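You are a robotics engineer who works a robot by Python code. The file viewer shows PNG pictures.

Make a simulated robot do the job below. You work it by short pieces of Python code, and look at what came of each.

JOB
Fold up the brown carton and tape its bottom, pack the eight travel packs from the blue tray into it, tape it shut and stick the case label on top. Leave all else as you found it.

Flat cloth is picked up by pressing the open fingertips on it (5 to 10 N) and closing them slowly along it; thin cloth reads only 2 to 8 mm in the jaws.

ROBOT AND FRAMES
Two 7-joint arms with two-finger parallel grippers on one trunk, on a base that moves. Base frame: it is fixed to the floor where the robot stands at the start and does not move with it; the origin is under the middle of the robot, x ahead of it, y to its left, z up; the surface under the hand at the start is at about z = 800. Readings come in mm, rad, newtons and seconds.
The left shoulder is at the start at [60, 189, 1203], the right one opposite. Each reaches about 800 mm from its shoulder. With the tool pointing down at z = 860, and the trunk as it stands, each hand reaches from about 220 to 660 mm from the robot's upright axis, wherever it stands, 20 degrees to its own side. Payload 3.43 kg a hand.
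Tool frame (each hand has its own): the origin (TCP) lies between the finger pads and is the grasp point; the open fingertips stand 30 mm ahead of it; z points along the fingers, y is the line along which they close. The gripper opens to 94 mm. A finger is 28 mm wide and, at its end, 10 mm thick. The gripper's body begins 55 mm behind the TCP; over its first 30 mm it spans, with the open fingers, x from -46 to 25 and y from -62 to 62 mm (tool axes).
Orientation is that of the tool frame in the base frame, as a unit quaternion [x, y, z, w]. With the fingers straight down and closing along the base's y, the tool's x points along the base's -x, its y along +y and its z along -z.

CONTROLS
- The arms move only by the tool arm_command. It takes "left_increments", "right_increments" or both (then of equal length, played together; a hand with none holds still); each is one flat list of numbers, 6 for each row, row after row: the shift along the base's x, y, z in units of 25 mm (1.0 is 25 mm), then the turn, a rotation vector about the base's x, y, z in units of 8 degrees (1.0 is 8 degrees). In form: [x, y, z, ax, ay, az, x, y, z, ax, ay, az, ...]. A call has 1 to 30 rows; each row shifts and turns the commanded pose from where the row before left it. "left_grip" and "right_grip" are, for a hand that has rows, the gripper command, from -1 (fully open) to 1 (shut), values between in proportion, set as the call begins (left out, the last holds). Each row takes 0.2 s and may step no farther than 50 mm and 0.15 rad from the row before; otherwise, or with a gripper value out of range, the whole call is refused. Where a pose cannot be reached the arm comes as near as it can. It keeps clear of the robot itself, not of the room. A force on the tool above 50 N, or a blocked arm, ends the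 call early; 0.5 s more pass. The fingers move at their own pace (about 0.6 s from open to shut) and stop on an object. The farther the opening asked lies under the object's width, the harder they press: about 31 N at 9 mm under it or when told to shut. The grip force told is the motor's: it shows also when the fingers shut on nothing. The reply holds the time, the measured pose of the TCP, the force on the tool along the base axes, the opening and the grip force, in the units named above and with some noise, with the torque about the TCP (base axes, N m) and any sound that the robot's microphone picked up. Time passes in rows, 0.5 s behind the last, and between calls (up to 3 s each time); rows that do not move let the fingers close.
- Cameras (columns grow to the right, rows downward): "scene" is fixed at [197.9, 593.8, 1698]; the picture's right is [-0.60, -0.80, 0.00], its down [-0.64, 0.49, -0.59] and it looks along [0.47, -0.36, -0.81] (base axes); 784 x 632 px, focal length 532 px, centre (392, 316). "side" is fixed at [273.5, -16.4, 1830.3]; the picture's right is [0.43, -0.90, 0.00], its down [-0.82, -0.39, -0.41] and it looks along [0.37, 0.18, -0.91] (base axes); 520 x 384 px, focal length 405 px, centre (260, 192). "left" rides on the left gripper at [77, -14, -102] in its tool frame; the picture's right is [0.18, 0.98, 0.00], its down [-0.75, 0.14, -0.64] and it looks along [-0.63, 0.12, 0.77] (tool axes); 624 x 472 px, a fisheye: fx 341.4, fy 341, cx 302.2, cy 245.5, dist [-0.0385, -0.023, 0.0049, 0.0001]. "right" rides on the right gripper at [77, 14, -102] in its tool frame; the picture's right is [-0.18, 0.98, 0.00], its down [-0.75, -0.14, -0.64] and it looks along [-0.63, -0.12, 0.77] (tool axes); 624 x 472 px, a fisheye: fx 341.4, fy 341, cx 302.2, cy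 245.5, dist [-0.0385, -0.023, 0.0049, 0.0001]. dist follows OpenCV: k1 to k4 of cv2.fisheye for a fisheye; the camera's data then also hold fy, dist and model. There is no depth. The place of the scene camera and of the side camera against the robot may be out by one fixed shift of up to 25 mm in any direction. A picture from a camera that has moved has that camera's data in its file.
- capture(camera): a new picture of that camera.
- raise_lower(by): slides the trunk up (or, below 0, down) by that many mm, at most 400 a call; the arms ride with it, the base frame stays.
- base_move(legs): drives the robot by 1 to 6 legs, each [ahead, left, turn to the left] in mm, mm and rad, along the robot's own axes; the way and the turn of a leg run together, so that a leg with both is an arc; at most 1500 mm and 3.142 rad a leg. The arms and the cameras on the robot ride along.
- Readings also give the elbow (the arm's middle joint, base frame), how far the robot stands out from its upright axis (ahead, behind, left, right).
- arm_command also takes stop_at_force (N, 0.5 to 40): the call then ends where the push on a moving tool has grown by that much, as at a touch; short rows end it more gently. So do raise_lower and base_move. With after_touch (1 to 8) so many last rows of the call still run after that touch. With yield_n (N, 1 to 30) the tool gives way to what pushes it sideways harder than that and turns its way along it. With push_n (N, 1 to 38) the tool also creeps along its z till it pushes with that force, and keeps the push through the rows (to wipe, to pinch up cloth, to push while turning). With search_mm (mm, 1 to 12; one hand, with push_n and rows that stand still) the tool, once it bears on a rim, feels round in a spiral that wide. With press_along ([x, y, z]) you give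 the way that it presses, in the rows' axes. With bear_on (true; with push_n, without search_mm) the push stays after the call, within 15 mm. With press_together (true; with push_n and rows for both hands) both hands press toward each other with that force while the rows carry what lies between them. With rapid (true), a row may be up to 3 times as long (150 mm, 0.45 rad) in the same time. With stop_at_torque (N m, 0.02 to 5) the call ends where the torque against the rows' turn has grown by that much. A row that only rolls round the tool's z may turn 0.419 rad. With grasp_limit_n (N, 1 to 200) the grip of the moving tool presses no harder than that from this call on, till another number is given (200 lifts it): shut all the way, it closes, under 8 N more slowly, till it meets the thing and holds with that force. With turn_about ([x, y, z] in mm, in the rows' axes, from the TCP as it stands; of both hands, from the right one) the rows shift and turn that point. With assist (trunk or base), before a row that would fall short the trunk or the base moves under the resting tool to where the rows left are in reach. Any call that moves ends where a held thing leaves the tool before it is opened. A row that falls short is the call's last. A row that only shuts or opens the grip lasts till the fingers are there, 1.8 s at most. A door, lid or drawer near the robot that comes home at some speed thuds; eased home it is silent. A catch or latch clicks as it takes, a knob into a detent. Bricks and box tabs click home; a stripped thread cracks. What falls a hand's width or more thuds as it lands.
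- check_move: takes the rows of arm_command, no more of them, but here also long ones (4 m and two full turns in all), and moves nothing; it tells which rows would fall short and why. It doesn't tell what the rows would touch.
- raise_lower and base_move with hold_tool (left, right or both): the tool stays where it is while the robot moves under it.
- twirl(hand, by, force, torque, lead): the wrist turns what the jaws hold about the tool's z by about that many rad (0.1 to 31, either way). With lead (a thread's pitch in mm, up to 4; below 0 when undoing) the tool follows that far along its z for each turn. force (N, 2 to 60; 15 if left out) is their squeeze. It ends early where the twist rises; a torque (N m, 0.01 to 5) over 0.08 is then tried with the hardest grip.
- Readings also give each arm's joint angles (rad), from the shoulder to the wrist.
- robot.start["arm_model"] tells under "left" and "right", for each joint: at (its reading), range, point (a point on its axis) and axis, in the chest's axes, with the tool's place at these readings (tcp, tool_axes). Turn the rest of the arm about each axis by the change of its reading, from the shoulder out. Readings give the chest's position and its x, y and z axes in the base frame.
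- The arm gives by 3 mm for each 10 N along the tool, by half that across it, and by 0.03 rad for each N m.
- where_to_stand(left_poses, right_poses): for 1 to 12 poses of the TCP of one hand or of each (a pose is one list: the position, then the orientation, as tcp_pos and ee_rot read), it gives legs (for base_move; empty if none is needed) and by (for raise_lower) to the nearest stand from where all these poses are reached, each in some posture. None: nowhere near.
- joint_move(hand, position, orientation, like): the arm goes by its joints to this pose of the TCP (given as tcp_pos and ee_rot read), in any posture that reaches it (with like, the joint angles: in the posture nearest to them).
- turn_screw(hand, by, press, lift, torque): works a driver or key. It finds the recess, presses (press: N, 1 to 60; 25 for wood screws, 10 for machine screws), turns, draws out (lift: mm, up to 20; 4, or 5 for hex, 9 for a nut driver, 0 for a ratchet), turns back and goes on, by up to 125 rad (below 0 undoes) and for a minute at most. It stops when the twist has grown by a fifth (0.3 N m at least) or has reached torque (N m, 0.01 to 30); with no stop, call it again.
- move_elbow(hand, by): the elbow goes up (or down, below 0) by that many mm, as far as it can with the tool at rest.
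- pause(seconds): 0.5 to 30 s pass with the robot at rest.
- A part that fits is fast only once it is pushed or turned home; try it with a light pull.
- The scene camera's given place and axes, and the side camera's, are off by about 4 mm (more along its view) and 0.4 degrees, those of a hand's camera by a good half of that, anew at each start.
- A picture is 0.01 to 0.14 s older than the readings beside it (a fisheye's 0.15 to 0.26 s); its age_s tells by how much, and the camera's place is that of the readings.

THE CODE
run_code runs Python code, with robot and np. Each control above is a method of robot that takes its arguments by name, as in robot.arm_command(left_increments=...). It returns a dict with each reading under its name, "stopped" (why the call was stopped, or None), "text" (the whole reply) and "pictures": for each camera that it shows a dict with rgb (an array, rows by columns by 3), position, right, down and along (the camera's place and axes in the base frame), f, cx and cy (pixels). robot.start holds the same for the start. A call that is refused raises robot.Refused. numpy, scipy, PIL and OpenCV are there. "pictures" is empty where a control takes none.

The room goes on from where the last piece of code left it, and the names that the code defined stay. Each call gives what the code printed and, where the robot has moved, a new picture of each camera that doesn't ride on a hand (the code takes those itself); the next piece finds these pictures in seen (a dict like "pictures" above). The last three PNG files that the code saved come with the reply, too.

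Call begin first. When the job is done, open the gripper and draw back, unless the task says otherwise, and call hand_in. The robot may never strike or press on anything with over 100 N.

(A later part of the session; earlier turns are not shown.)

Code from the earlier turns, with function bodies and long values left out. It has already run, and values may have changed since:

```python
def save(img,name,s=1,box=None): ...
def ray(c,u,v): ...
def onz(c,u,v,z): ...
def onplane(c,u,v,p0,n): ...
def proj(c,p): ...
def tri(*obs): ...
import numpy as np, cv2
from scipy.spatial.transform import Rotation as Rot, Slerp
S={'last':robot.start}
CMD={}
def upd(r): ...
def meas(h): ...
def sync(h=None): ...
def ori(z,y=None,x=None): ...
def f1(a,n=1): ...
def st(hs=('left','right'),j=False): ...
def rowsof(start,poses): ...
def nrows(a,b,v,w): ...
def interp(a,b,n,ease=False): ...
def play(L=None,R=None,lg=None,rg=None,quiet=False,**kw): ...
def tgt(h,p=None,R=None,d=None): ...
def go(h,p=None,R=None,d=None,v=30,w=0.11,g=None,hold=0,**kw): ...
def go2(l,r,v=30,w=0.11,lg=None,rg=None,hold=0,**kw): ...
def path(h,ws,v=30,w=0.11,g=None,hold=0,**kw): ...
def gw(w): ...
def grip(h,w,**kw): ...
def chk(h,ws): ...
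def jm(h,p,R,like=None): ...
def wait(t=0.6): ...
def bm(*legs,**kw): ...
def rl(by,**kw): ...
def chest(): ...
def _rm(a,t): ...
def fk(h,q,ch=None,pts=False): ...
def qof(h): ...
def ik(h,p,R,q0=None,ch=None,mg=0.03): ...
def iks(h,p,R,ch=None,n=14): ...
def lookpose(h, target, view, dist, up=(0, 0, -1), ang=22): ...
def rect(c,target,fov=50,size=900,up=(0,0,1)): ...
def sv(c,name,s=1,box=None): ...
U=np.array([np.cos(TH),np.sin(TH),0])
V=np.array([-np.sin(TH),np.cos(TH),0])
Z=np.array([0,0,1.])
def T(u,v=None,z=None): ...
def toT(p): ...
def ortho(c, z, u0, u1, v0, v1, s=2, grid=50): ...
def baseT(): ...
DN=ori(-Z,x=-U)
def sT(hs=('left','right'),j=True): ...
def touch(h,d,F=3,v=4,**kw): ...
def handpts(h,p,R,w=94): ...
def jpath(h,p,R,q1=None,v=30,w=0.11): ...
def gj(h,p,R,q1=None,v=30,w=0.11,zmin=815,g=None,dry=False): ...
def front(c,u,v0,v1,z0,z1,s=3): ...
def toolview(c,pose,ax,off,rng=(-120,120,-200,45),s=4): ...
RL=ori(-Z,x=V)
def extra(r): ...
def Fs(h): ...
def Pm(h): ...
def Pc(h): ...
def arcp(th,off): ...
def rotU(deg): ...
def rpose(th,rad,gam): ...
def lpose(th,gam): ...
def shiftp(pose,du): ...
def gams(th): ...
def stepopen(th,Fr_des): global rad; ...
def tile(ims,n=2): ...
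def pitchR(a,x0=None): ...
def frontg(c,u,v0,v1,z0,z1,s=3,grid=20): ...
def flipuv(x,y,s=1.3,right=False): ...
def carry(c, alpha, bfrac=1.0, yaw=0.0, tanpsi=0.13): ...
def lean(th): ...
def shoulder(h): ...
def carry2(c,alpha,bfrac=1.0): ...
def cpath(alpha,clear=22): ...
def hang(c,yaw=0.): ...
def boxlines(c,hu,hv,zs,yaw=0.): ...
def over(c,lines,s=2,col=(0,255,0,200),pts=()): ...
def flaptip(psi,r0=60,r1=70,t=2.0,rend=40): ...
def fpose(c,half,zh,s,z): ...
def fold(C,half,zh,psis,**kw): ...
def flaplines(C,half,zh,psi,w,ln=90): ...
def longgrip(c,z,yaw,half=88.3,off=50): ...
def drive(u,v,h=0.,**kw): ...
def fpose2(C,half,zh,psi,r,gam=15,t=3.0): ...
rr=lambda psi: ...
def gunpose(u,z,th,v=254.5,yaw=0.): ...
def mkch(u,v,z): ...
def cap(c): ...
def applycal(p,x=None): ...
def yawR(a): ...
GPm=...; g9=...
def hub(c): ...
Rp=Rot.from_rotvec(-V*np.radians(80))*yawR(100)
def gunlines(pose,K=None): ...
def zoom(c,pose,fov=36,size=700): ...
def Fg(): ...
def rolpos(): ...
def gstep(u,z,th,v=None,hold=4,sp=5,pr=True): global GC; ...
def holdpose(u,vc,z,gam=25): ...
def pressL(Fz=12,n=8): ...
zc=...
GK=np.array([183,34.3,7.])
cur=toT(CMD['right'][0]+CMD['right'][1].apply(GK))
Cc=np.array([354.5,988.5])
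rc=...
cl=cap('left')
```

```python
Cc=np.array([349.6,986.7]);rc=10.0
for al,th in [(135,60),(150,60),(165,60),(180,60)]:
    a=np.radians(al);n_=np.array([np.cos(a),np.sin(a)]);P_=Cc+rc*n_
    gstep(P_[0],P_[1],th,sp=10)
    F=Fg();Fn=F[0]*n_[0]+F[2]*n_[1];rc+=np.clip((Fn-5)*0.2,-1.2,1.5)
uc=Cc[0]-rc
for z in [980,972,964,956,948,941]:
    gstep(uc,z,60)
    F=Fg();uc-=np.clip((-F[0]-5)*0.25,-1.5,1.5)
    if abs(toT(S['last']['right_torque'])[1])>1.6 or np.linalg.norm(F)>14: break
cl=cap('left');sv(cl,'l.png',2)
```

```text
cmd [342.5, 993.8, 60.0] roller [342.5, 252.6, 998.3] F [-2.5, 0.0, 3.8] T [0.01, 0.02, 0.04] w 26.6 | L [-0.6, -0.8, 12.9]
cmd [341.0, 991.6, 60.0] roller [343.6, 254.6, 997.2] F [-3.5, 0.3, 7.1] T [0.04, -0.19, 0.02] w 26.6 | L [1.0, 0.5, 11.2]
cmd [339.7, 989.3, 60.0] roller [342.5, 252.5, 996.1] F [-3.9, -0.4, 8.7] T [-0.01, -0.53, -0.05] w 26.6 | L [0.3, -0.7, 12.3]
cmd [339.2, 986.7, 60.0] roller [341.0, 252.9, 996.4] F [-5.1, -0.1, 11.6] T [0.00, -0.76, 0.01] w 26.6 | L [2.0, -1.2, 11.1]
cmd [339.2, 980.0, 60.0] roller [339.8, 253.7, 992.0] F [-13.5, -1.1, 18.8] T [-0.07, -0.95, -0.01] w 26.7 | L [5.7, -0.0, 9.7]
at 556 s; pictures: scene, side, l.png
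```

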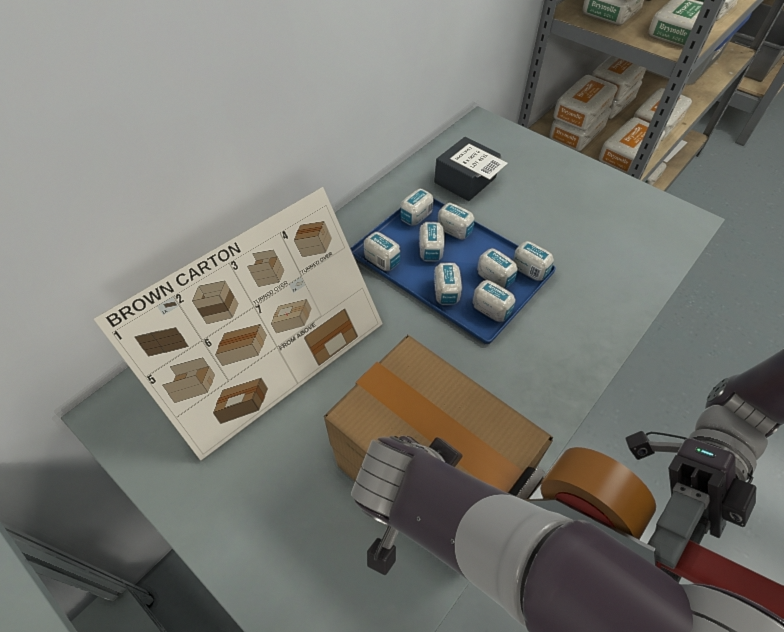

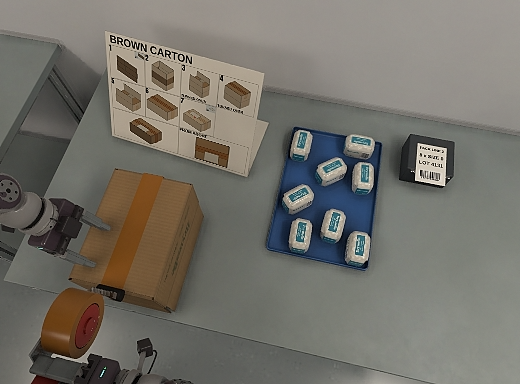

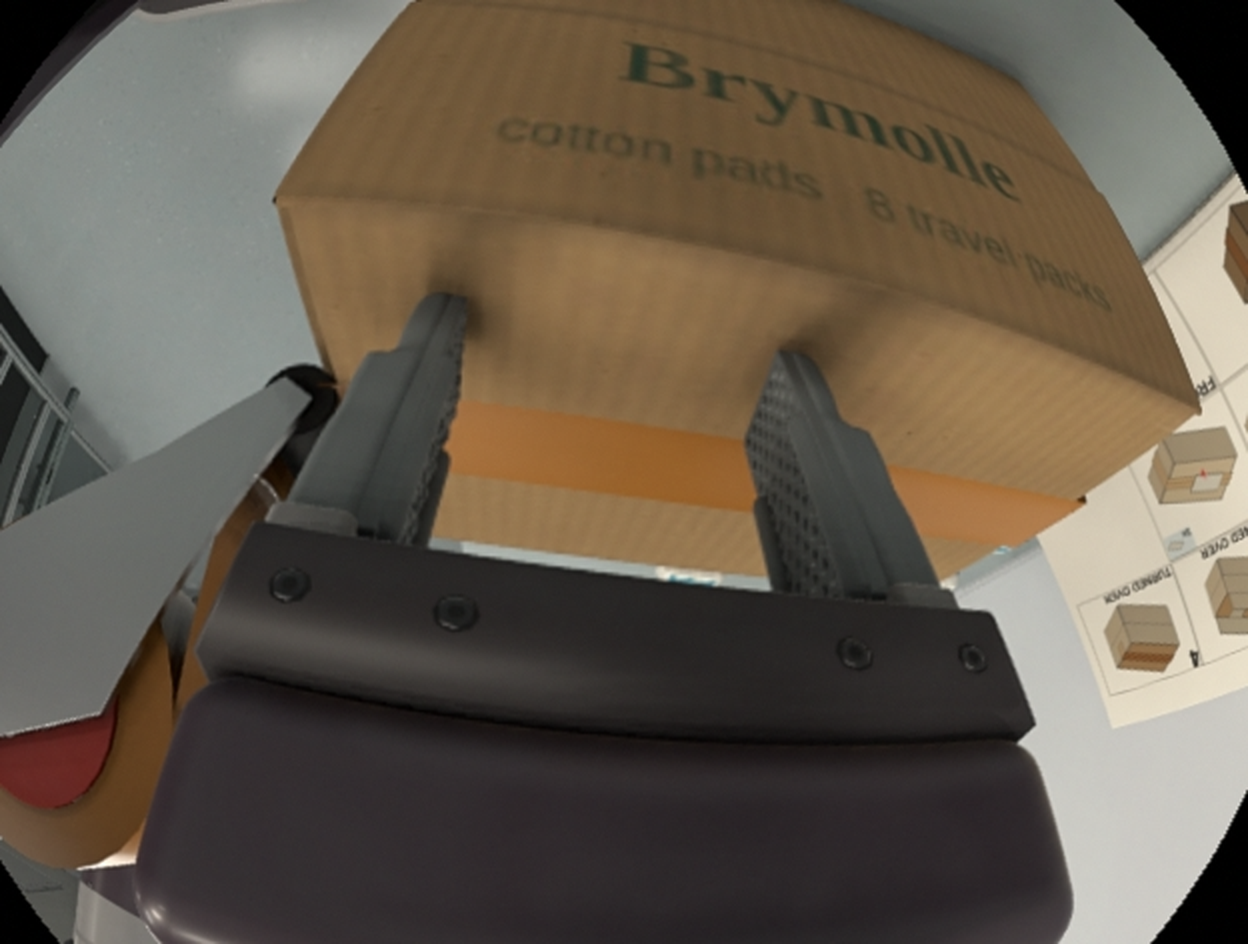

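```python
gstep(338.5,990,60);print(hub(cap('right')))
def follow(n,Fd=5,step=1.6,th=None,until=None):
    global GC
    for i in range(n):
        F=Fg()[[0,2]];m=np.linalg.norm(F)
        nn=F/m if m>2 else follow.n
        follow.n=nn;t_=np.array([-nn[1],nn[0]])
        P_=np.array(GC[:2])+t_*step*(1 if m>2 else 0.3)+nn*np.clip((m-Fd)*0.2,-1.0,1.5)
        gstep(P_[0],P_[1],GC[2] if th is None else th)
        if until and until(): break
        if np.linalg.norm(Fg())>15: break
follow.n=np.array([-0.58,0.82])
follow(10,until=lambda: rolpos()[2]<984)
cl=cap('left');sv(cl,'l.png',2)
```

```text
cmd [338.5, 990.0, 60.0] roller [337.5, 254.3, 991.5] F [-2.9, -0.2, 2.1] T [-0.05, 0.33, 0.08] w 26.2 | L [-0.8, 0.2, 12.4]
((162.5622100830078, 57.979286193847656), (226.44776916503906, 248.3473358154297))
cmd [337.8, 988.5, 60.0] roller [336.2, 253.0, 989.2] F [-2.0, 0.1, 0.7] T [0.03, 0.42, 0.05] w 26.2 | L [-3.0, -0.9, 12.6]
cmd [337.8, 986.8, 60.0] roller [336.3, 252.9, 988.2] F [-1.8, 0.4, 0.3] T [-0.04, 0.43, 0.06] w 26.2 | L [-1.9, -0.5, 13.6]
cmd [338.3, 986.2, 60.0] roller [336.9, 252.9, 985.8] F [-3.1, 0.2, 0.8] T [-0.05, 0.50, 0.02] w 26.2 | L [-1.3, -0.1, 12.8]
cmd [338.2, 984.5, 60.0] roller [336.7, 253.8, 984.2] F [-2.9, -0.6, 0.9] T [-0.02, 0.48, 0.02] w 26.2 | L [-1.0, 0.4, 14.0]
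cmd [338.1, 982.9, 60.0] roller [336.4, 253.4, 982.5] F [-1.8, 0.8, -0.1] T [-0.01, 0.47, 0.03] w 26.2 | L [-2.6, -0.6, 13.4]
at 563 s; pictures: scene, side, l.png
```

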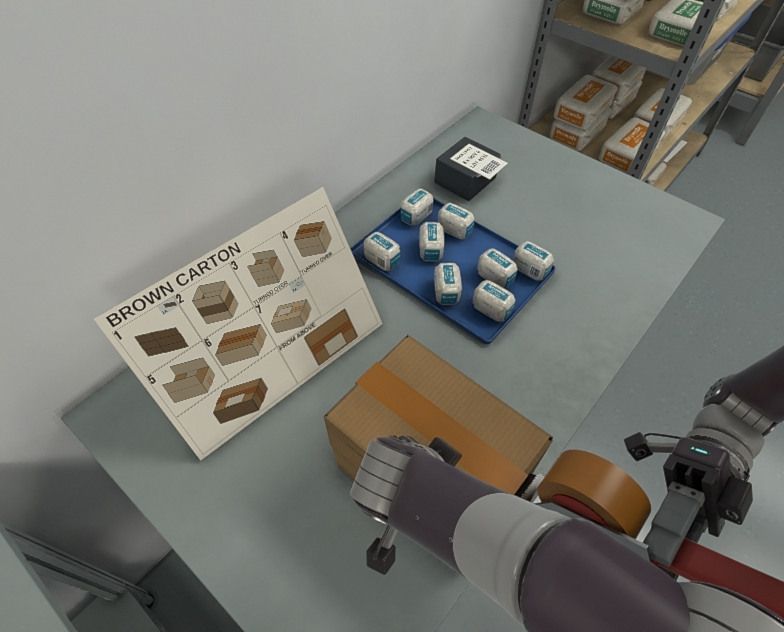

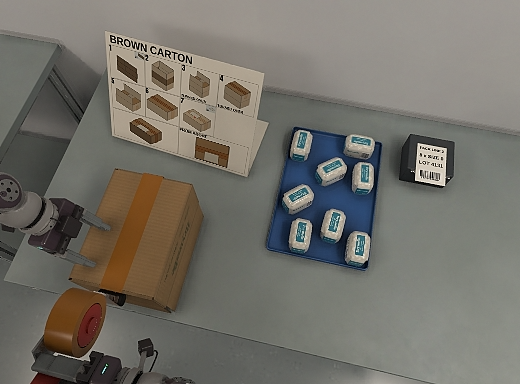

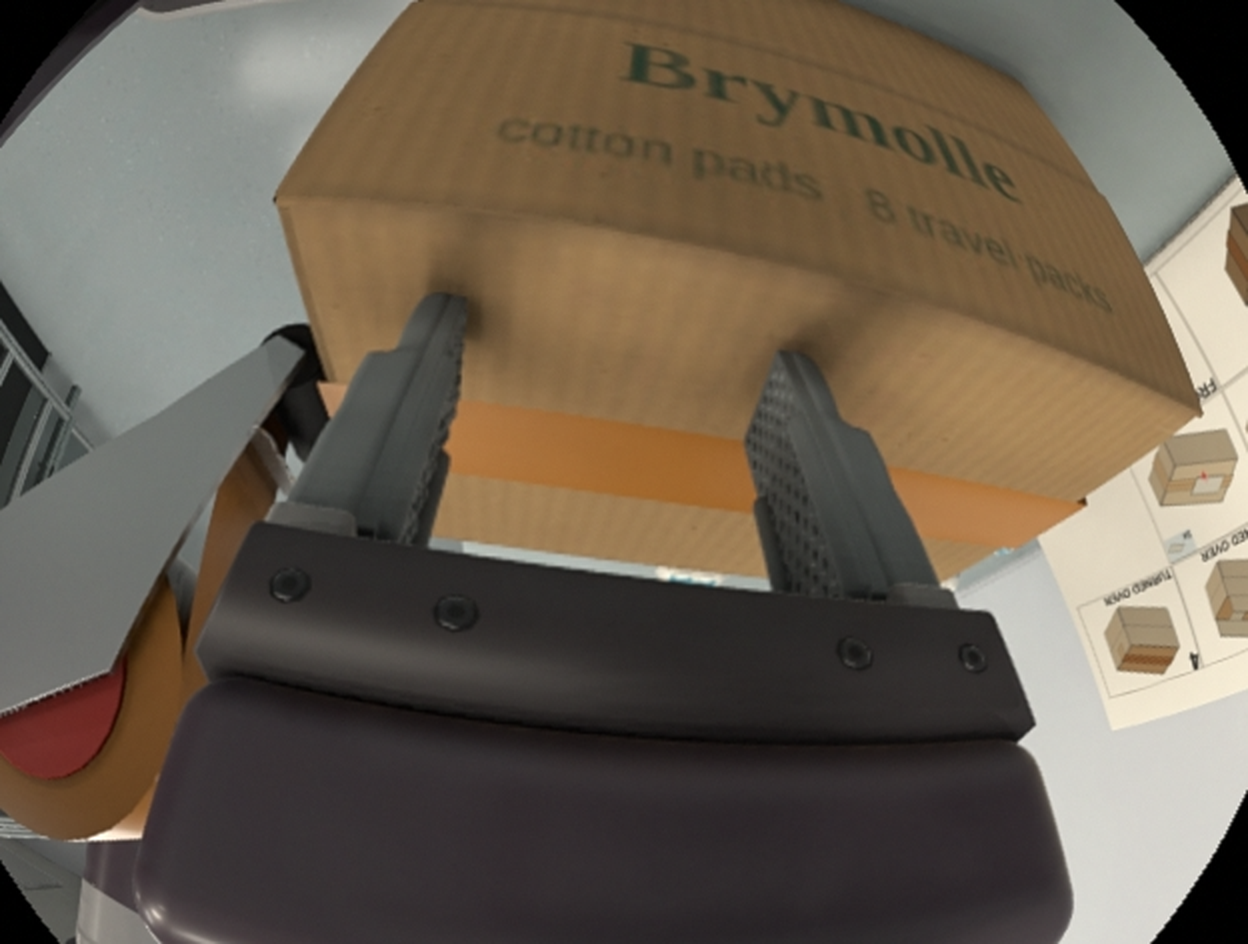

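```python
uc=339.5
for z in [983,982,978,972,964,956,948,941]:
    gstep(uc,z,60)
    F=Fg();uc-=np.clip((-F[0]-5.5)*0.25,-1.2,1.5)
    if abs(toT(S['last']['right_torque'])[1])>1.5 or np.linalg.norm(F)>12: break
cl=cap('left');sv(cl,'l.png',2);cr=cap('right');print(hub(cr))
```

```text
cmd [339.5, 983.0, 60.0] roller [336.8, 253.5, 983.6] F [-3.4, -0.2, 1.3] T [-0.03, 0.63, 0.03] w 26.2 | L [-1.1, -0.1, 12.8]
cmd [340.0, 982.0, 60.0] roller [337.1, 253.5, 981.1] F [-3.5, 0.1, 1.4] T [-0.07, 0.66, 0.00] w 26.2 | L [-1.8, 0.3, 13.2]
  >> heard: rip
cmd [340.5, 978.0, 60.0] roller [335.8, 254.4, 977.1] F [-4.0, 0.3, 0.5] T [0.00, 0.73, 0.04] w 26.2 | L [-1.2, 0.1, 13.2]
  >> heard: rip
cmd [340.9, 972.0, 60.0] roller [337.1, 253.5, 971.0] F [-5.3, 0.0, 0.1] T [-0.01, 0.76, 0.03] w 26.2 | L [-0.7, 0.2, 12.6]
cmd [340.9, 964.0, 60.0] roller [338.3, 253.9, 963.7] F [-4.0, 0.0, 0.1] T [-0.07, 0.73, 0.01] w 26.2 | L [0.2, -1.2, 13.2]
cmd [341.3, 956.0, 60.0] roller [337.5, 253.6, 954.5] F [-3.9, 0.1, 0.9] T [0.04, 0.75, 0.05] w 26.2 | L [-0.4, -1.1, 12.0]
  >> heard: rip
cmd [341.7, 948.0, 60.0] roller [337.6, 252.7, 947.2] F [-4.7, -1.0, 0.9] T [-0.03, 0.74, 0.04] w 26.2 | L [0.7, -1.2, 13.1]
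cmd [341.9, 941.0, 60.0] roller [337.8, 253.5, 938.3] F [-6.2, 0.3, 0.3] T [-0.00, 0.84, 0.04] w 26.2 | L [-0.6, -0.2, 12.3]
((157.5514678955078, 88.011474609375), (168.8665008544922, 252.23849487304688))
at 573 s; pictures: scene, side, l.png
```

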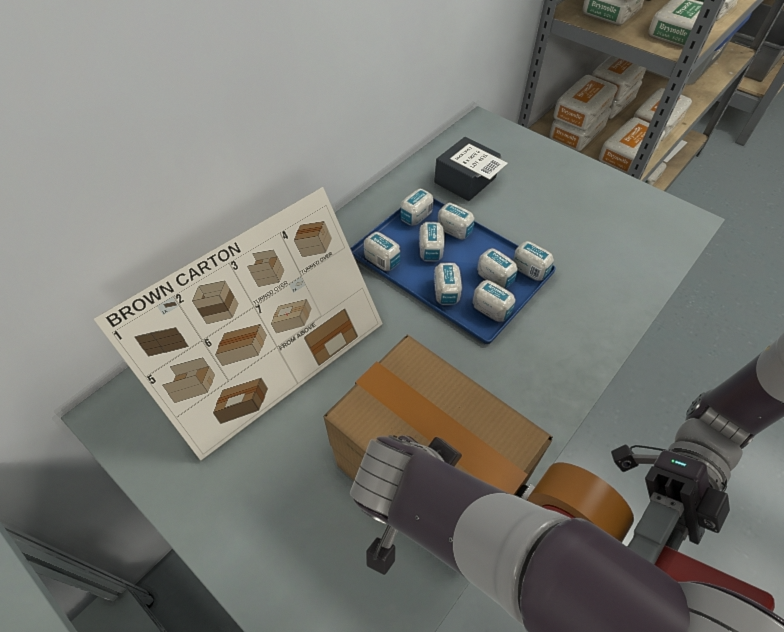

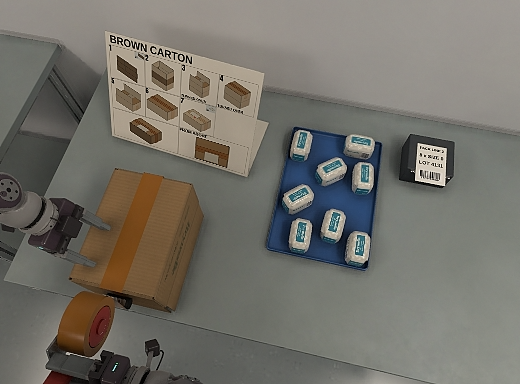

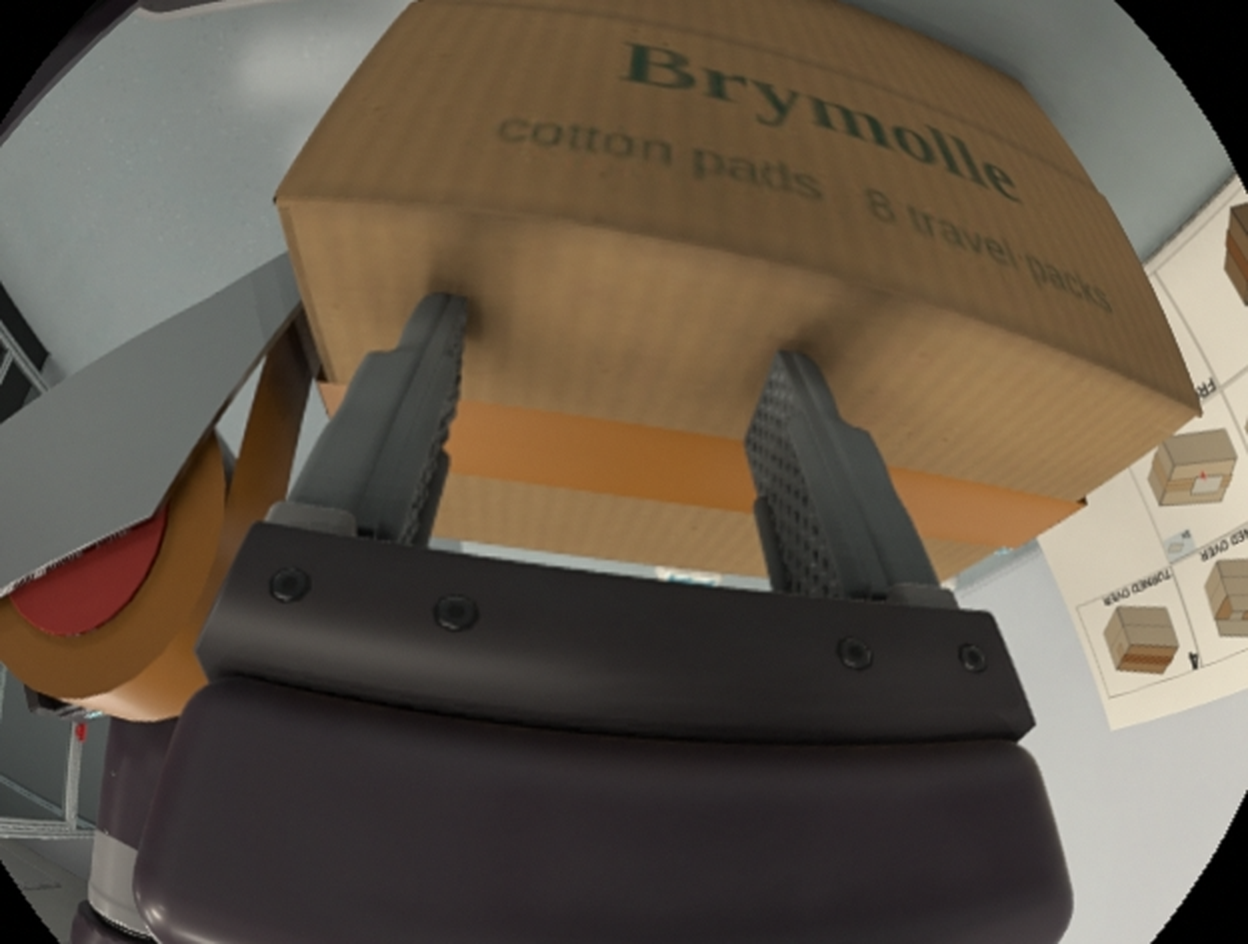

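```python
for z in [934,928]:
    gstep(uc,z,60);F=Fg();uc-=np.clip((-F[0]-5)*0.25,-1.2,1.5)
for th in [55,50,46,43,40,37]:
    r=gstep(uc,928,th,sp=8);F=Fg();uc-=np.clip((-F[0]-4.5)*0.3,-1.2,1.5)
    if 'heard' in r['text'] and 'rip' not in r['text']: break
    if abs(toT(S['last']['right_torque'])[1])>1.4: break
cl=cap('left');sv(cl,'l.png',2)
```

```text
cmd [341.8, 934.0, 60.0] roller [339.0, 252.3, 932.4] F [-4.7, 1.6, 0.6] T [-0.03, 0.82, 0.10] w 26.2 | L [0.1, -0.5, 12.8]
cmd [341.8, 928.0, 60.0] roller [337.5, 253.1, 926.4] F [-4.9, 0.0, 0.0] T [-0.01, 0.78, 0.06] w 26.2 | L [0.2, -0.2, 12.5]
cmd [341.9, 928.0, 55.0] roller [337.8, 251.2, 925.9] F [-4.6, 0.4, 0.3] T [-0.01, 0.81, 0.13] w 26.2 | L [-0.2, -1.3, 12.8]
cmd [341.8, 928.0, 50.0] roller [339.0, 253.9, 926.3] F [-4.0, -0.3, -0.2] T [-0.08, 0.87, 0.00] w 26.2 | L [-0.2, -1.0, 12.7]
cmd [342.0, 928.0, 46.0] roller [338.2, 254.2, 927.4] F [-3.7, 0.2, -0.3] T [-0.01, 0.79, 0.08] w 26.2 | L [-0.9, -1.0, 12.4]
  >> heard: snap
cmd [342.2, 928.0, 43.0] roller [339.1, 252.3, 926.5] F [-4.6, 0.5, -0.6] T [-0.06, 0.84, 0.10] w 26.2 | L [0.1, -1.3, 13.5]
at 581 s; pictures: scene, side, l.png
```

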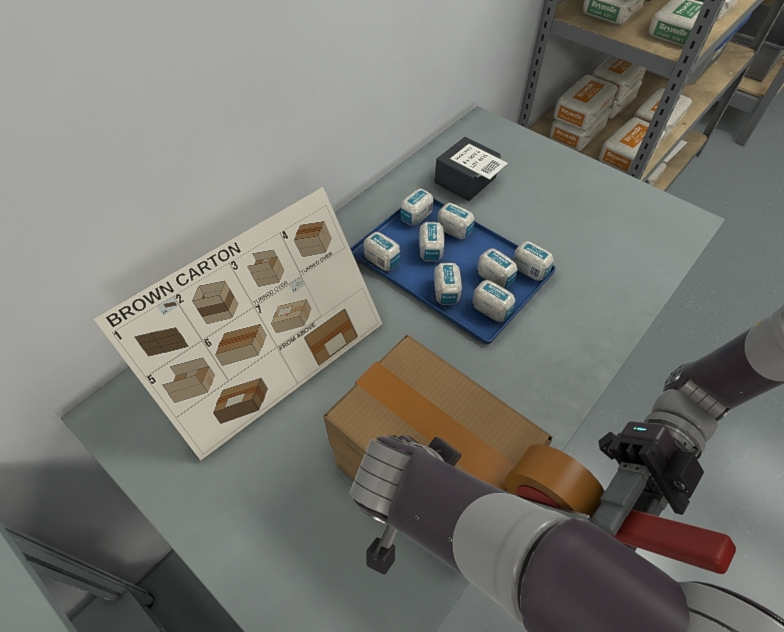

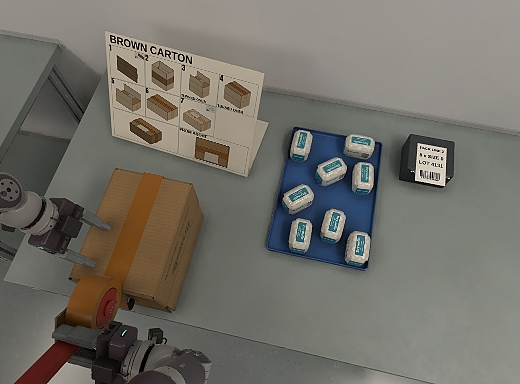

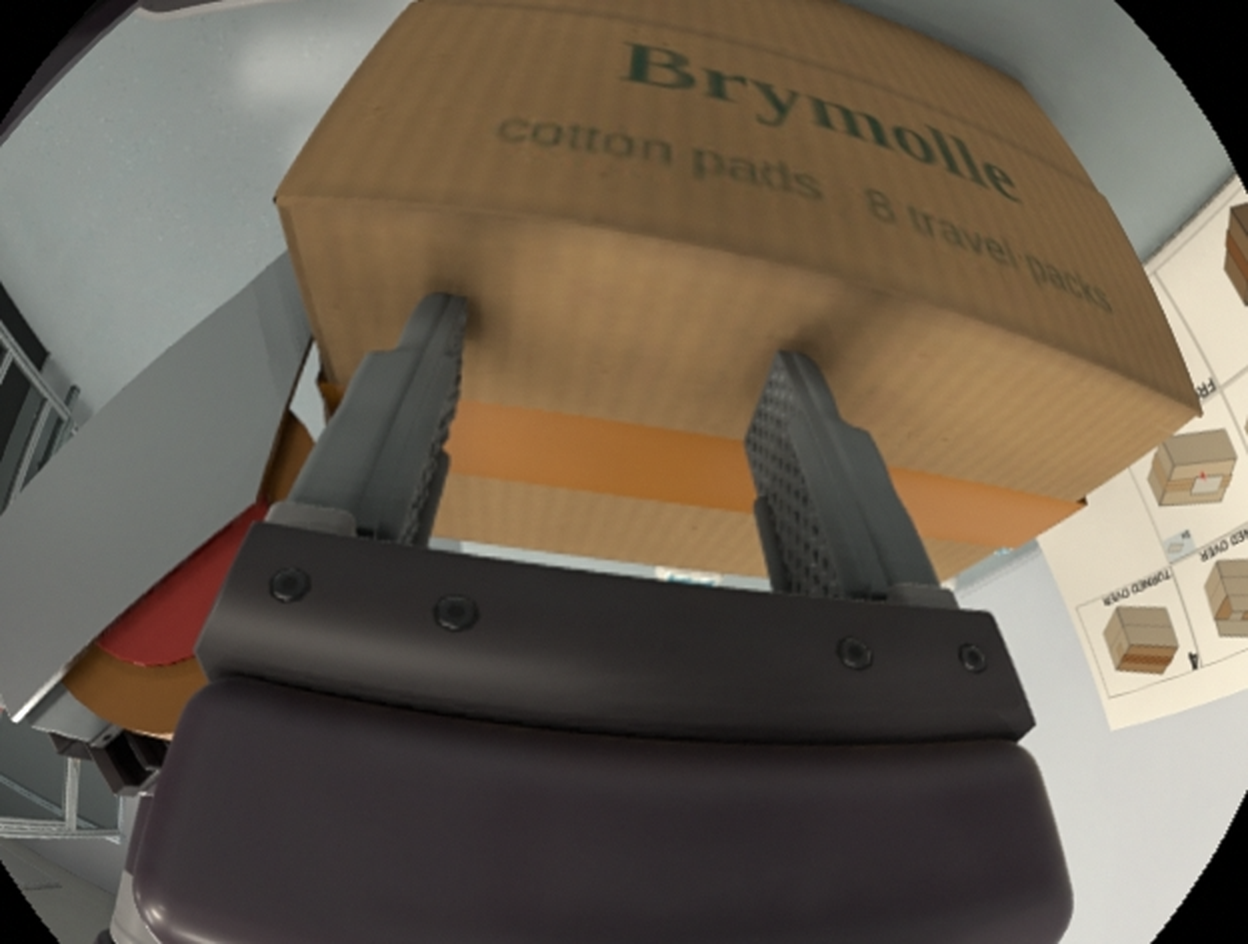

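```python
gstep(333,928,43);gstep(322,928,43);gstep(305,928,40,sp=8)
if np.linalg.norm(Fg())<2:
    go('right',*gunpose(300,1060,10,120),v=20,w=0.07)
    go('left',d=Z*10,v=3,hold=2);go('left',d=T(-30,20,60),v=15);sT()
    p,R=lookpose('left',T(350,255,945),T(0.75,-0.25,-0.6),230,ang=15,up=-U)
    print(toT(p));ps=gj('left',p+Z*40,R,q1=[-0.5,0.1,0.8,2.1,0.2,-0.7,0.1],dry=True)
```

```text
cmd [333.0, 928.0, 43.0] roller [333.4, 251.8, 929.0] F [0.1, -0.4, 0.4] T [-0.05, 0.25, -0.02] w 26.2 | L [-0.9, -0.3, 13.7]
cmd [322.0, 928.0, 43.0] roller [321.6, 253.7, 927.7] F [-0.2, -0.1, 0.9] T [-0.05, 0.24, 0.00] w 26.2 | L [-0.6, -0.3, 13.6]
cmd [305.0, 928.0, 40.0] roller [305.2, 251.7, 929.3] F [-0.6, -0.2, 0.0] T [-0.02, 0.25, 0.03] w 26.2 | L [-1.1, -0.2, 13.8]
L uvz [397.4, 340.5, 1090.4] err [-1.2, -1.9, -0.8] 0.2deg F [-0.5, -0.3, 0.1] T [-0.01, -0.03, 0.02] w 70.2 g 0.1 q [-0.04, 0.60, 0.31, 1.33, 0.55, 0.96, -1.87]
R uvz [301.9, 110.1, 1244.6] err [-0.1, -2.9, -1.6] 0.5deg F [0.4, -0.2, -4.5] T [-0.01, 0.15, 0.00] w 26.2 g 31.0 q [0.42, 0.32, 0.67, 1.44, -1.89, -1.83, 0.49]
[ 297.1  310.  1040.5]
gj left 20 rows q1 [-0.27, 0.16, 0.48, 2.19, -0.43, -0.40, 0.84] hand box [140, 245, 1019] [460, 491, 1226]
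at 592 s; pictures: scene, side
```

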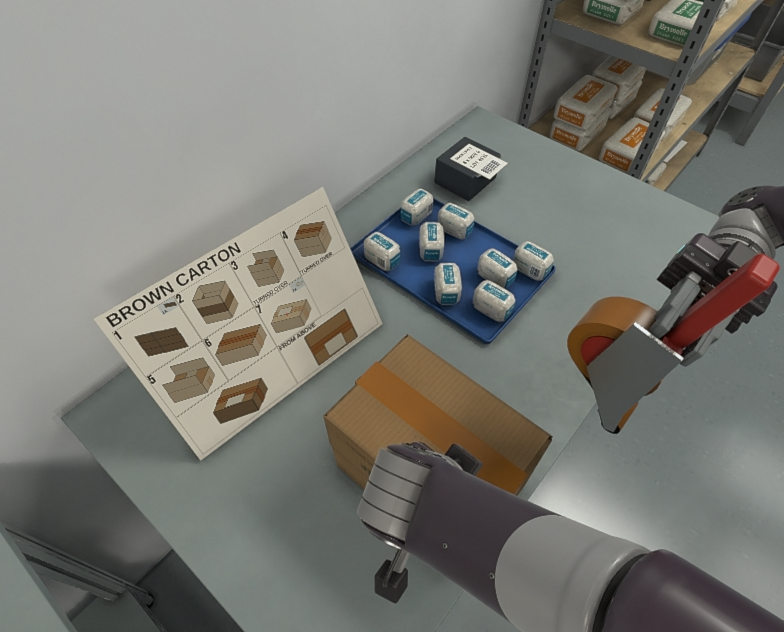

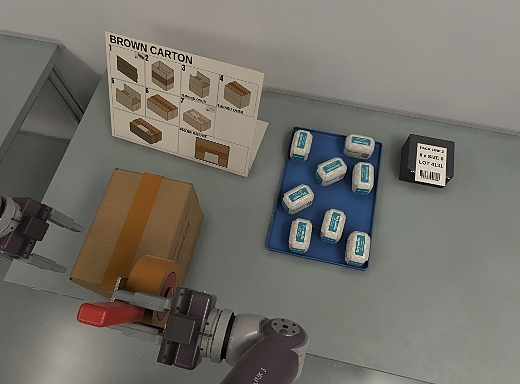

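```python
go('left',T(300,330,1080),DN,g=-1);go('left',T(290,290,1010),pitchR(8),v=15);wait(0.5);sT('left')
cl=cap('left');A=frontg(cl,350,150,360,800,1020,3)
go('left',T(300,400,1100),DN)
go('right',*gunpose(300,1080,0,40),v=20,w=0.07)
drive(130,330)
Rf=yawR(20);pf=T(660,330,1040);q,e=ik('left',pf,Rf,np.array([-0.4,0.7,0.3,1.3,0,0.8,-2.4]));print(f1(q,2),e)
save(A,'a.png');sT()
```

```text
L uvz [288.7, 290.9, 1009.7] err [-1.3, 0.9, -0.3] 0.3deg F [0.0, 0.5, 0.3] T [0.03, 0.00, 0.02] w 94.1 g 0.2 q [-0.44, 0.40, 0.46, 1.77, -0.15, 0.39, 0.57]
baseT [130.590, 325.760, -0.005]
[-0.38, 0.77, 0.24, 1.20, 0.00, 0.93, -2.41] 0.00017520693524581934
L uvz [565.2, 470.7, 1100.5] err [0.0, 0.0, 0.0] 0.0deg F [-0.6, -0.2, 0.8] T [0.02, -0.02, -0.04] w 94.1 g 0.0 q [-0.13, 0.27, 0.32, 1.78, 0.00, 0.77, 0.12]
R uvz [597.3, 99.4, 1263.7] err [0.0, 0.0, 0.0] 0.0deg F [0.1, 0.3, -4.2] T [-0.03, 0.10, -0.02] w 26.2 g 30.5 q [0.55, 0.53, 0.49, 1.21, -1.92, -1.99, 0.83]
at 605 s; pictures: scene, side, a.png
```

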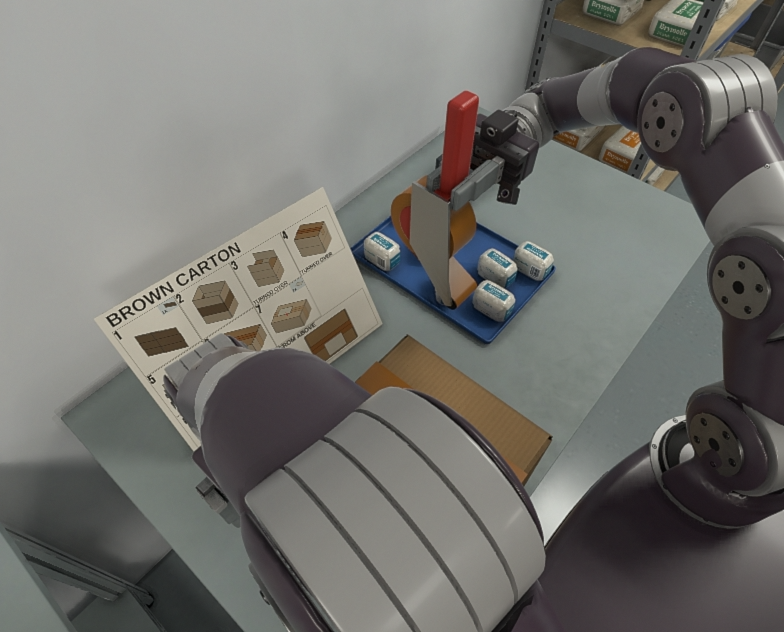

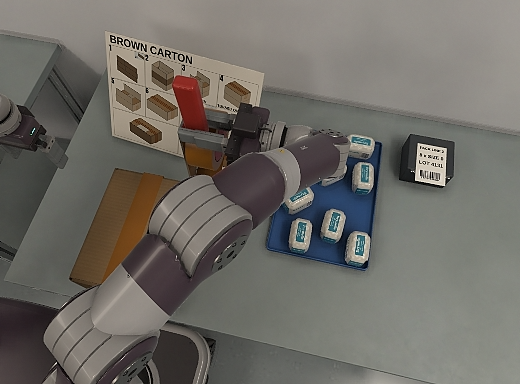

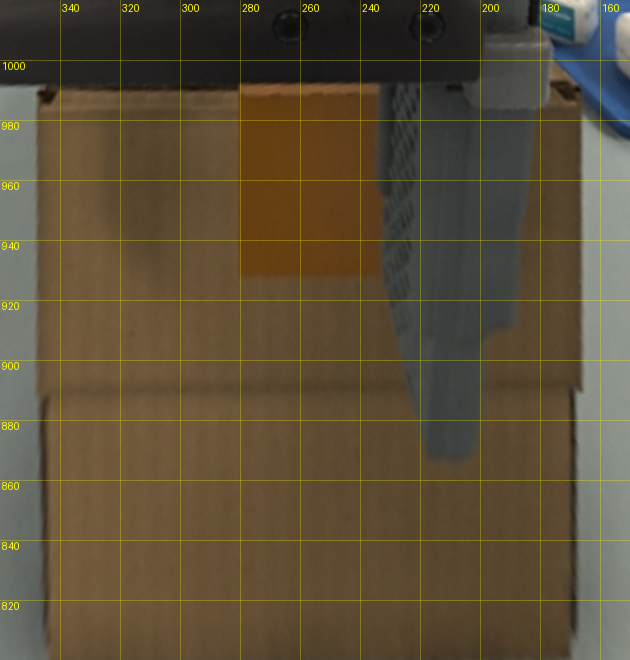

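```python
go('left',T(580,400,1080),RL);go('left',T(650,310,1045),yawR(25),v=20);wait(0.5);sT('left')
cl=cap('left');A=frontg(cl,612,150,360,800,1020,3)
save(A,'a.png');sv(cl,'l.png',1.5)
go('left',T(560,420,1090),RL);go('left',T(450,520,1110),DN)
```

```text
L uvz [649.4, 307.7, 1044.6] err [-0.6, -2.3, -0.4] 0.4deg F [-0.1, 0.1, -0.5] T [0.02, 0.02, 0.01] w 94.1 g 0.1 q [-0.43, 0.78, 0.20, 1.22, -0.00, 0.94, -2.27]
at 617 s; pictures: scene, side, a.png, l.png
```

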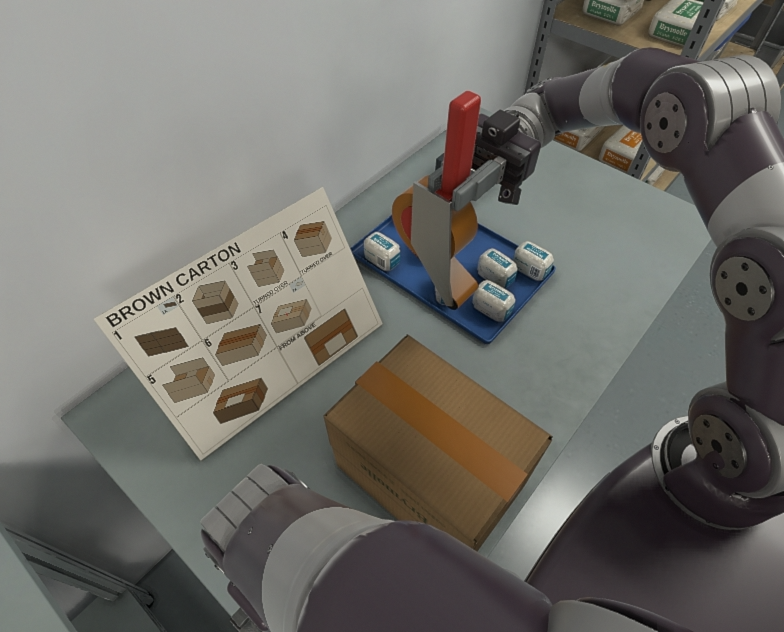

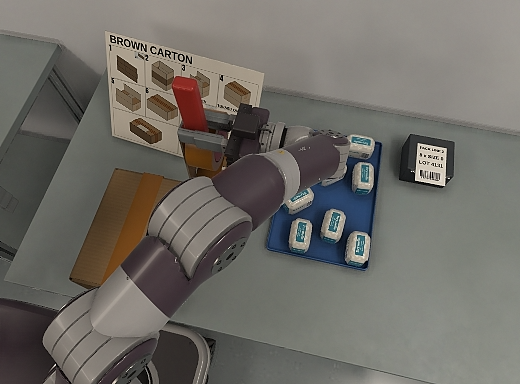

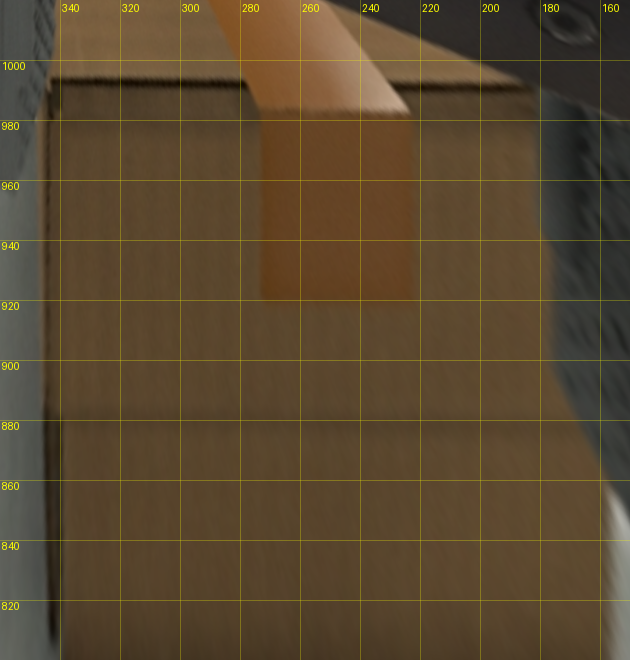

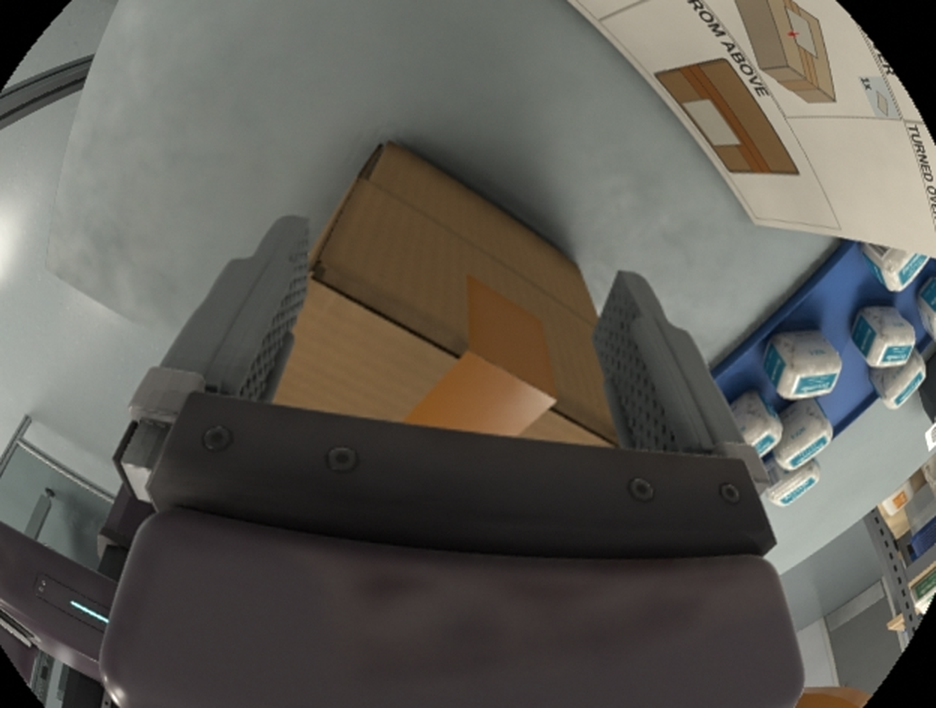

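```python
drive(30,320);drive(30,-240);drive(100,-240)
go('right',T(520,-430,1200),ori(U,x=-Z),v=20,w=0.08)
go('right',T(520,-430,1150),Rp,v=20,w=0.08)
go('right',T(490,-430,1080),yawR(100),v=20,w=0.08);sT('right')
go('right',GPm[0]+Z*120,GPm[1],v=20,w=0.09);go('right',GPm[0]+Z*25,GPm[1],v=15,hold=3);sT('right')
g10=cap('right');print(hub(g10),hub(g9))
save(np.hstack([g9['rgb'],g10['rgb']]),'a.png')
```

```text
baseT [33.237, 322.663, 0.001]
baseT [27.201, -241.400, -0.001]
baseT [101.436, -241.592, 0.002]
R uvz [492.4, -429.9, 1079.8] err [2.4, 0.1, -0.2] 0.2deg F [0.1, 0.2, -3.4] T [-0.23, -0.11, -0.02] w 26.2 g 30.2 q [0.01, 0.29, 0.22, 2.06, 0.01, 0.58, 1.38]
R uvz [573.6, -540.9, 861.0] err [1.9, -0.9, 0.3] 0.1deg F [-0.4, 0.1, -4.1] T [-0.12, 0.26, 0.01] w 26.2 g 30.9 q [0.27, 1.00, 0.30, 1.48, 0.00, 0.37, 2.70]
((165.782958984375, 57.928680419921875), (233.28524780273438, 247.23049926757812)) ((162.94107055664062, 54.823524475097656), (236.70689392089844, 253.0926055908203))
at 646 s; pictures: scene, side, a.png
```

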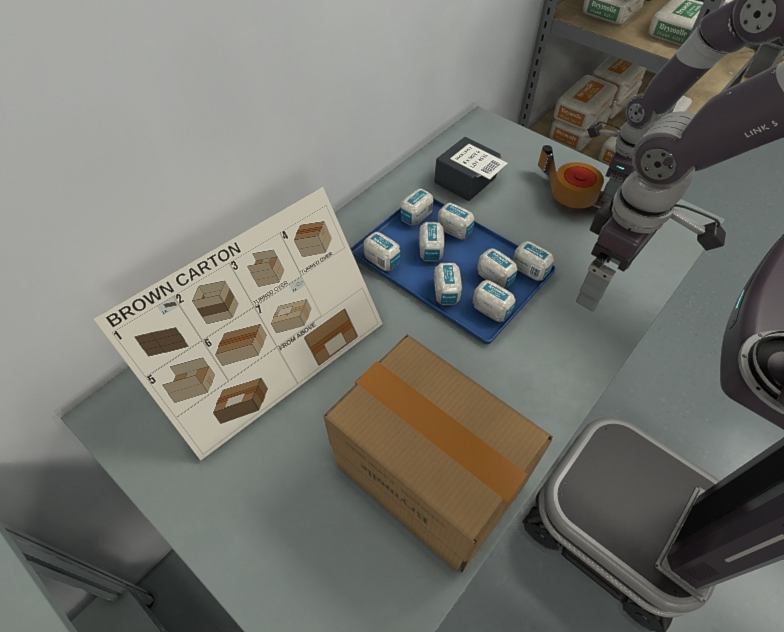

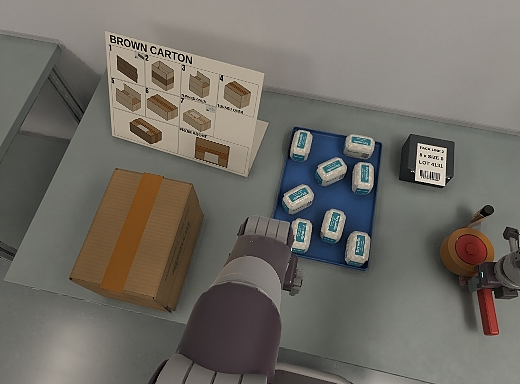

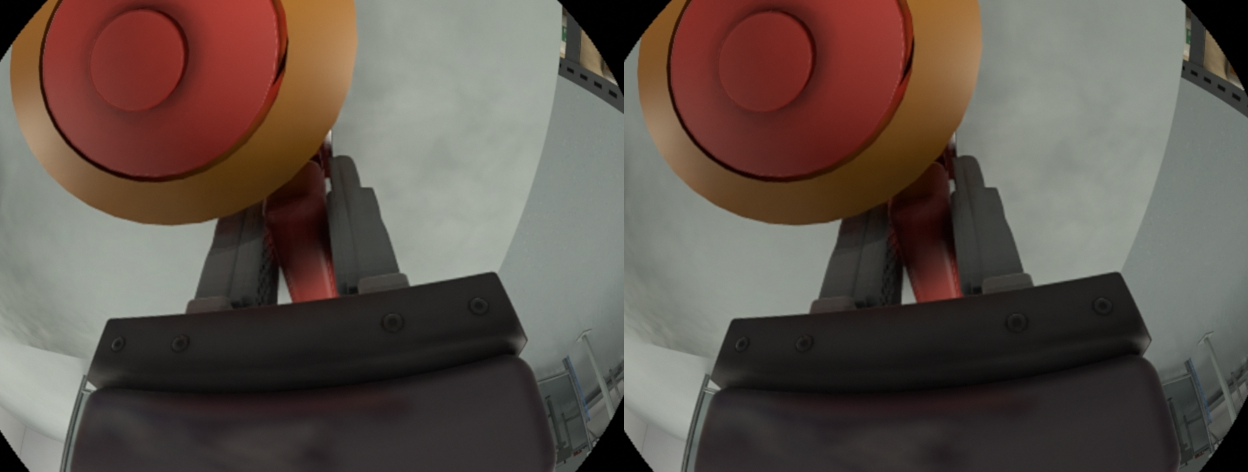

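```python
go('right',GPm[0]+Z*8-U*2,GPm[1],v=6,hold=2)
r=go('right',d=-Z*12,v=2,stop_at_force=3.5);sT('right')
go('right',g=gw(46),hold=4);sT('right');wait(0.5);sync('right')
go('right',d=Z*120,v=15)
go('right',T(520,-480,1040),yawR(100),g=-1);go('right',T(430,-480,1100),DN);sT()
```

```text
STOPPED: stopped in row 6 (right hand): the force on the tool changed by as much as was asked; the commanded pose now lies on the row's line, as far along as the tool got
R uvz [572.2, -540.4, 836.6] err [0.0, 0.0, 0.0] 0.0deg F [0.1, -0.7, -2.7] T [-0.18, 0.25, 0.00] w 26.2 g 30.6 q [0.27, 1.06, 0.31, 1.43, 0.01, 0.34, 2.69]
R uvz [572.4, -540.1, 836.5] err [0.2, 0.4, -0.1] 0.1deg F [0.1, 0.2, 0.7] T [-0.01, 0.00, 0.03] w 46.4 g 0.2 q [0.27, 1.06, 0.31, 1.43, 0.01, 0.34, 2.70]
L uvz [417.3, -48.6, 1110.2] err [-0.3, -0.0, -1.1] 0.0deg F [-1.5, 0.7, -0.8] T [0.00, 0.00, 0.02] w 94.1 g 0.1 q [0.01, -0.17, 0.51, 2.12, 0.00, 0.67, -0.01]
R uvz [427.6, -479.5, 1098.5] err [-2.4, 0.5, -1.5] 0.2deg F [0.5, -0.3, 0.4] T [0.03, 0.03, 0.03] w 93.9 g 0.1 q [0.20, 0.04, 0.29, 2.21, 0.00, 0.59, -0.19]
at 660 s; pictures: scene, side
```

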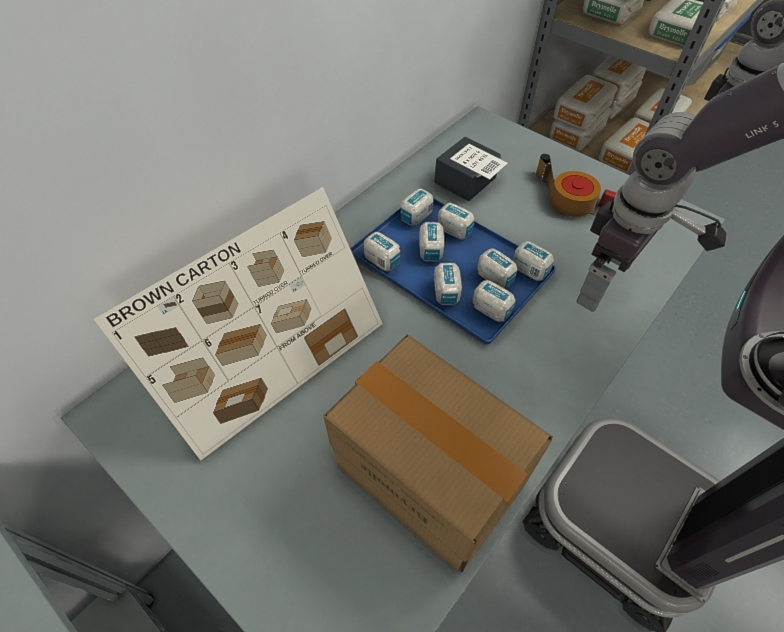

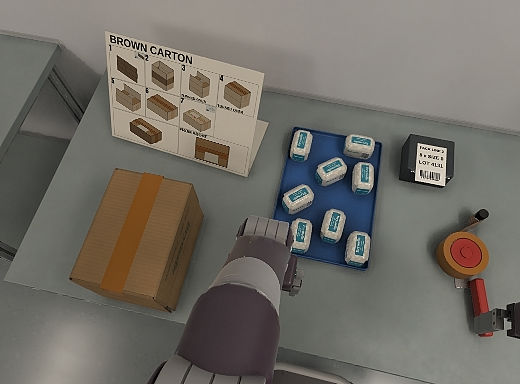

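```python
drive(-60,-240);drive(-60,255)
def turnpose(c,half,ang):
    Rv=Rot.from_rotvec(V*np.radians(ang))
    return (T(c)+V*(half+30),Rv*ori(-V,x=-Z)),(T(c)-V*(half+30),Rv*ori(V,x=-Z))
for sgn in(1,-1):
  ql=np.array([0.1,0.8,0.4,1.7,-1.6,-1.6,0.3]);qr=ql.copy()
  for c,a in[([481,255,920],0),([481,270,1000],45),([481,290,1000],135),([481,300,873],180)]:
    l,r_=turnpose(c,92,sgn*a);ch=mkch(30,270,1180);ql,el=ik('left',*l,ql,ch);qr,er=ik('right',*r_,qr,ch);print(sgn,a,f1(ql,2),round(el,1),f1(qr,2),round(er,1))
sT()
```

```text
baseT [-61.739, -234.448, 0.004]
baseT [-56.903, 249.766, -0.007]
1 0 [0.31, 1.33, 0.32, 1.24, -1.87, -1.65, 0.24] 0.0 [0.37, 1.35, 0.30, 1.21, -1.93, -1.67, 0.27] 0.0
1 45 [0.34, 1.11, 0.26, 1.48, -1.90, -1.67, 1.06] 0.0 [0.34, 1.11, 0.26, 1.49, -1.89, -1.66, 1.06] 0.0
1 135 [0.39, 1.18, 0.14, 1.52, -1.94, -1.68, 2.64] 0.0 [0.29, 1.15, 0.16, 1.57, -1.85, -1.64, 2.60] 0.0
1 180 [0.43, 1.66, -0.22, 1.70, -1.88, -1.55, 2.97] 79.6 [0.28, 1.66, -0.22, 1.74, -1.75, -1.55, 2.97] 65.3
-1 0 [0.31, 1.33, 0.32, 1.24, -1.87, -1.65, 0.24] 0.0 [0.37, 1.35, 0.30, 1.21, -1.93, -1.67, 0.27] 0.0
-1 45 [0.34, 1.04, 0.41, 1.38, -1.90, -1.68, -0.49] 0.0 [0.34, 1.04, 0.41, 1.38, -1.89, -1.67, -0.49] 0.0
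-1 135 [0.39, 0.97, 0.58, 1.21, -1.93, -1.71, -2.00] 0.0 [0.29, 0.93, 0.62, 1.25, -1.85, -1.66, -2.03] 0.0
-1 180 [0.41, 1.44, 0.53, 0.78, -1.95, -1.73, -2.77] 0.0 [0.27, 1.37, 0.61, 0.85, -1.82, -1.65, -2.83] 0.0
L uvz [259.2, 439.9, 1109.5] err [0.0, 0.0, 0.0] 0.0deg F [0.5, 0.6, -0.8] T [0.00, 0.00, 0.01] w 94.1 g 0.0 q [0.01, -0.17, 0.52, 2.12, 0.00, 0.67, -0.01]
R uvz [266.4, 8.3, 1099.1] err [0.0, 0.0, 0.0] 0.0deg F [0.8, -0.5, -0.2] T [-0.01, 0.02, 0.00] w 93.9 g 0.0 q [0.20, 0.04, 0.29, 2.21, 0.00, 0.59, -0.19]
at 666 s; pictures: scene, side
```

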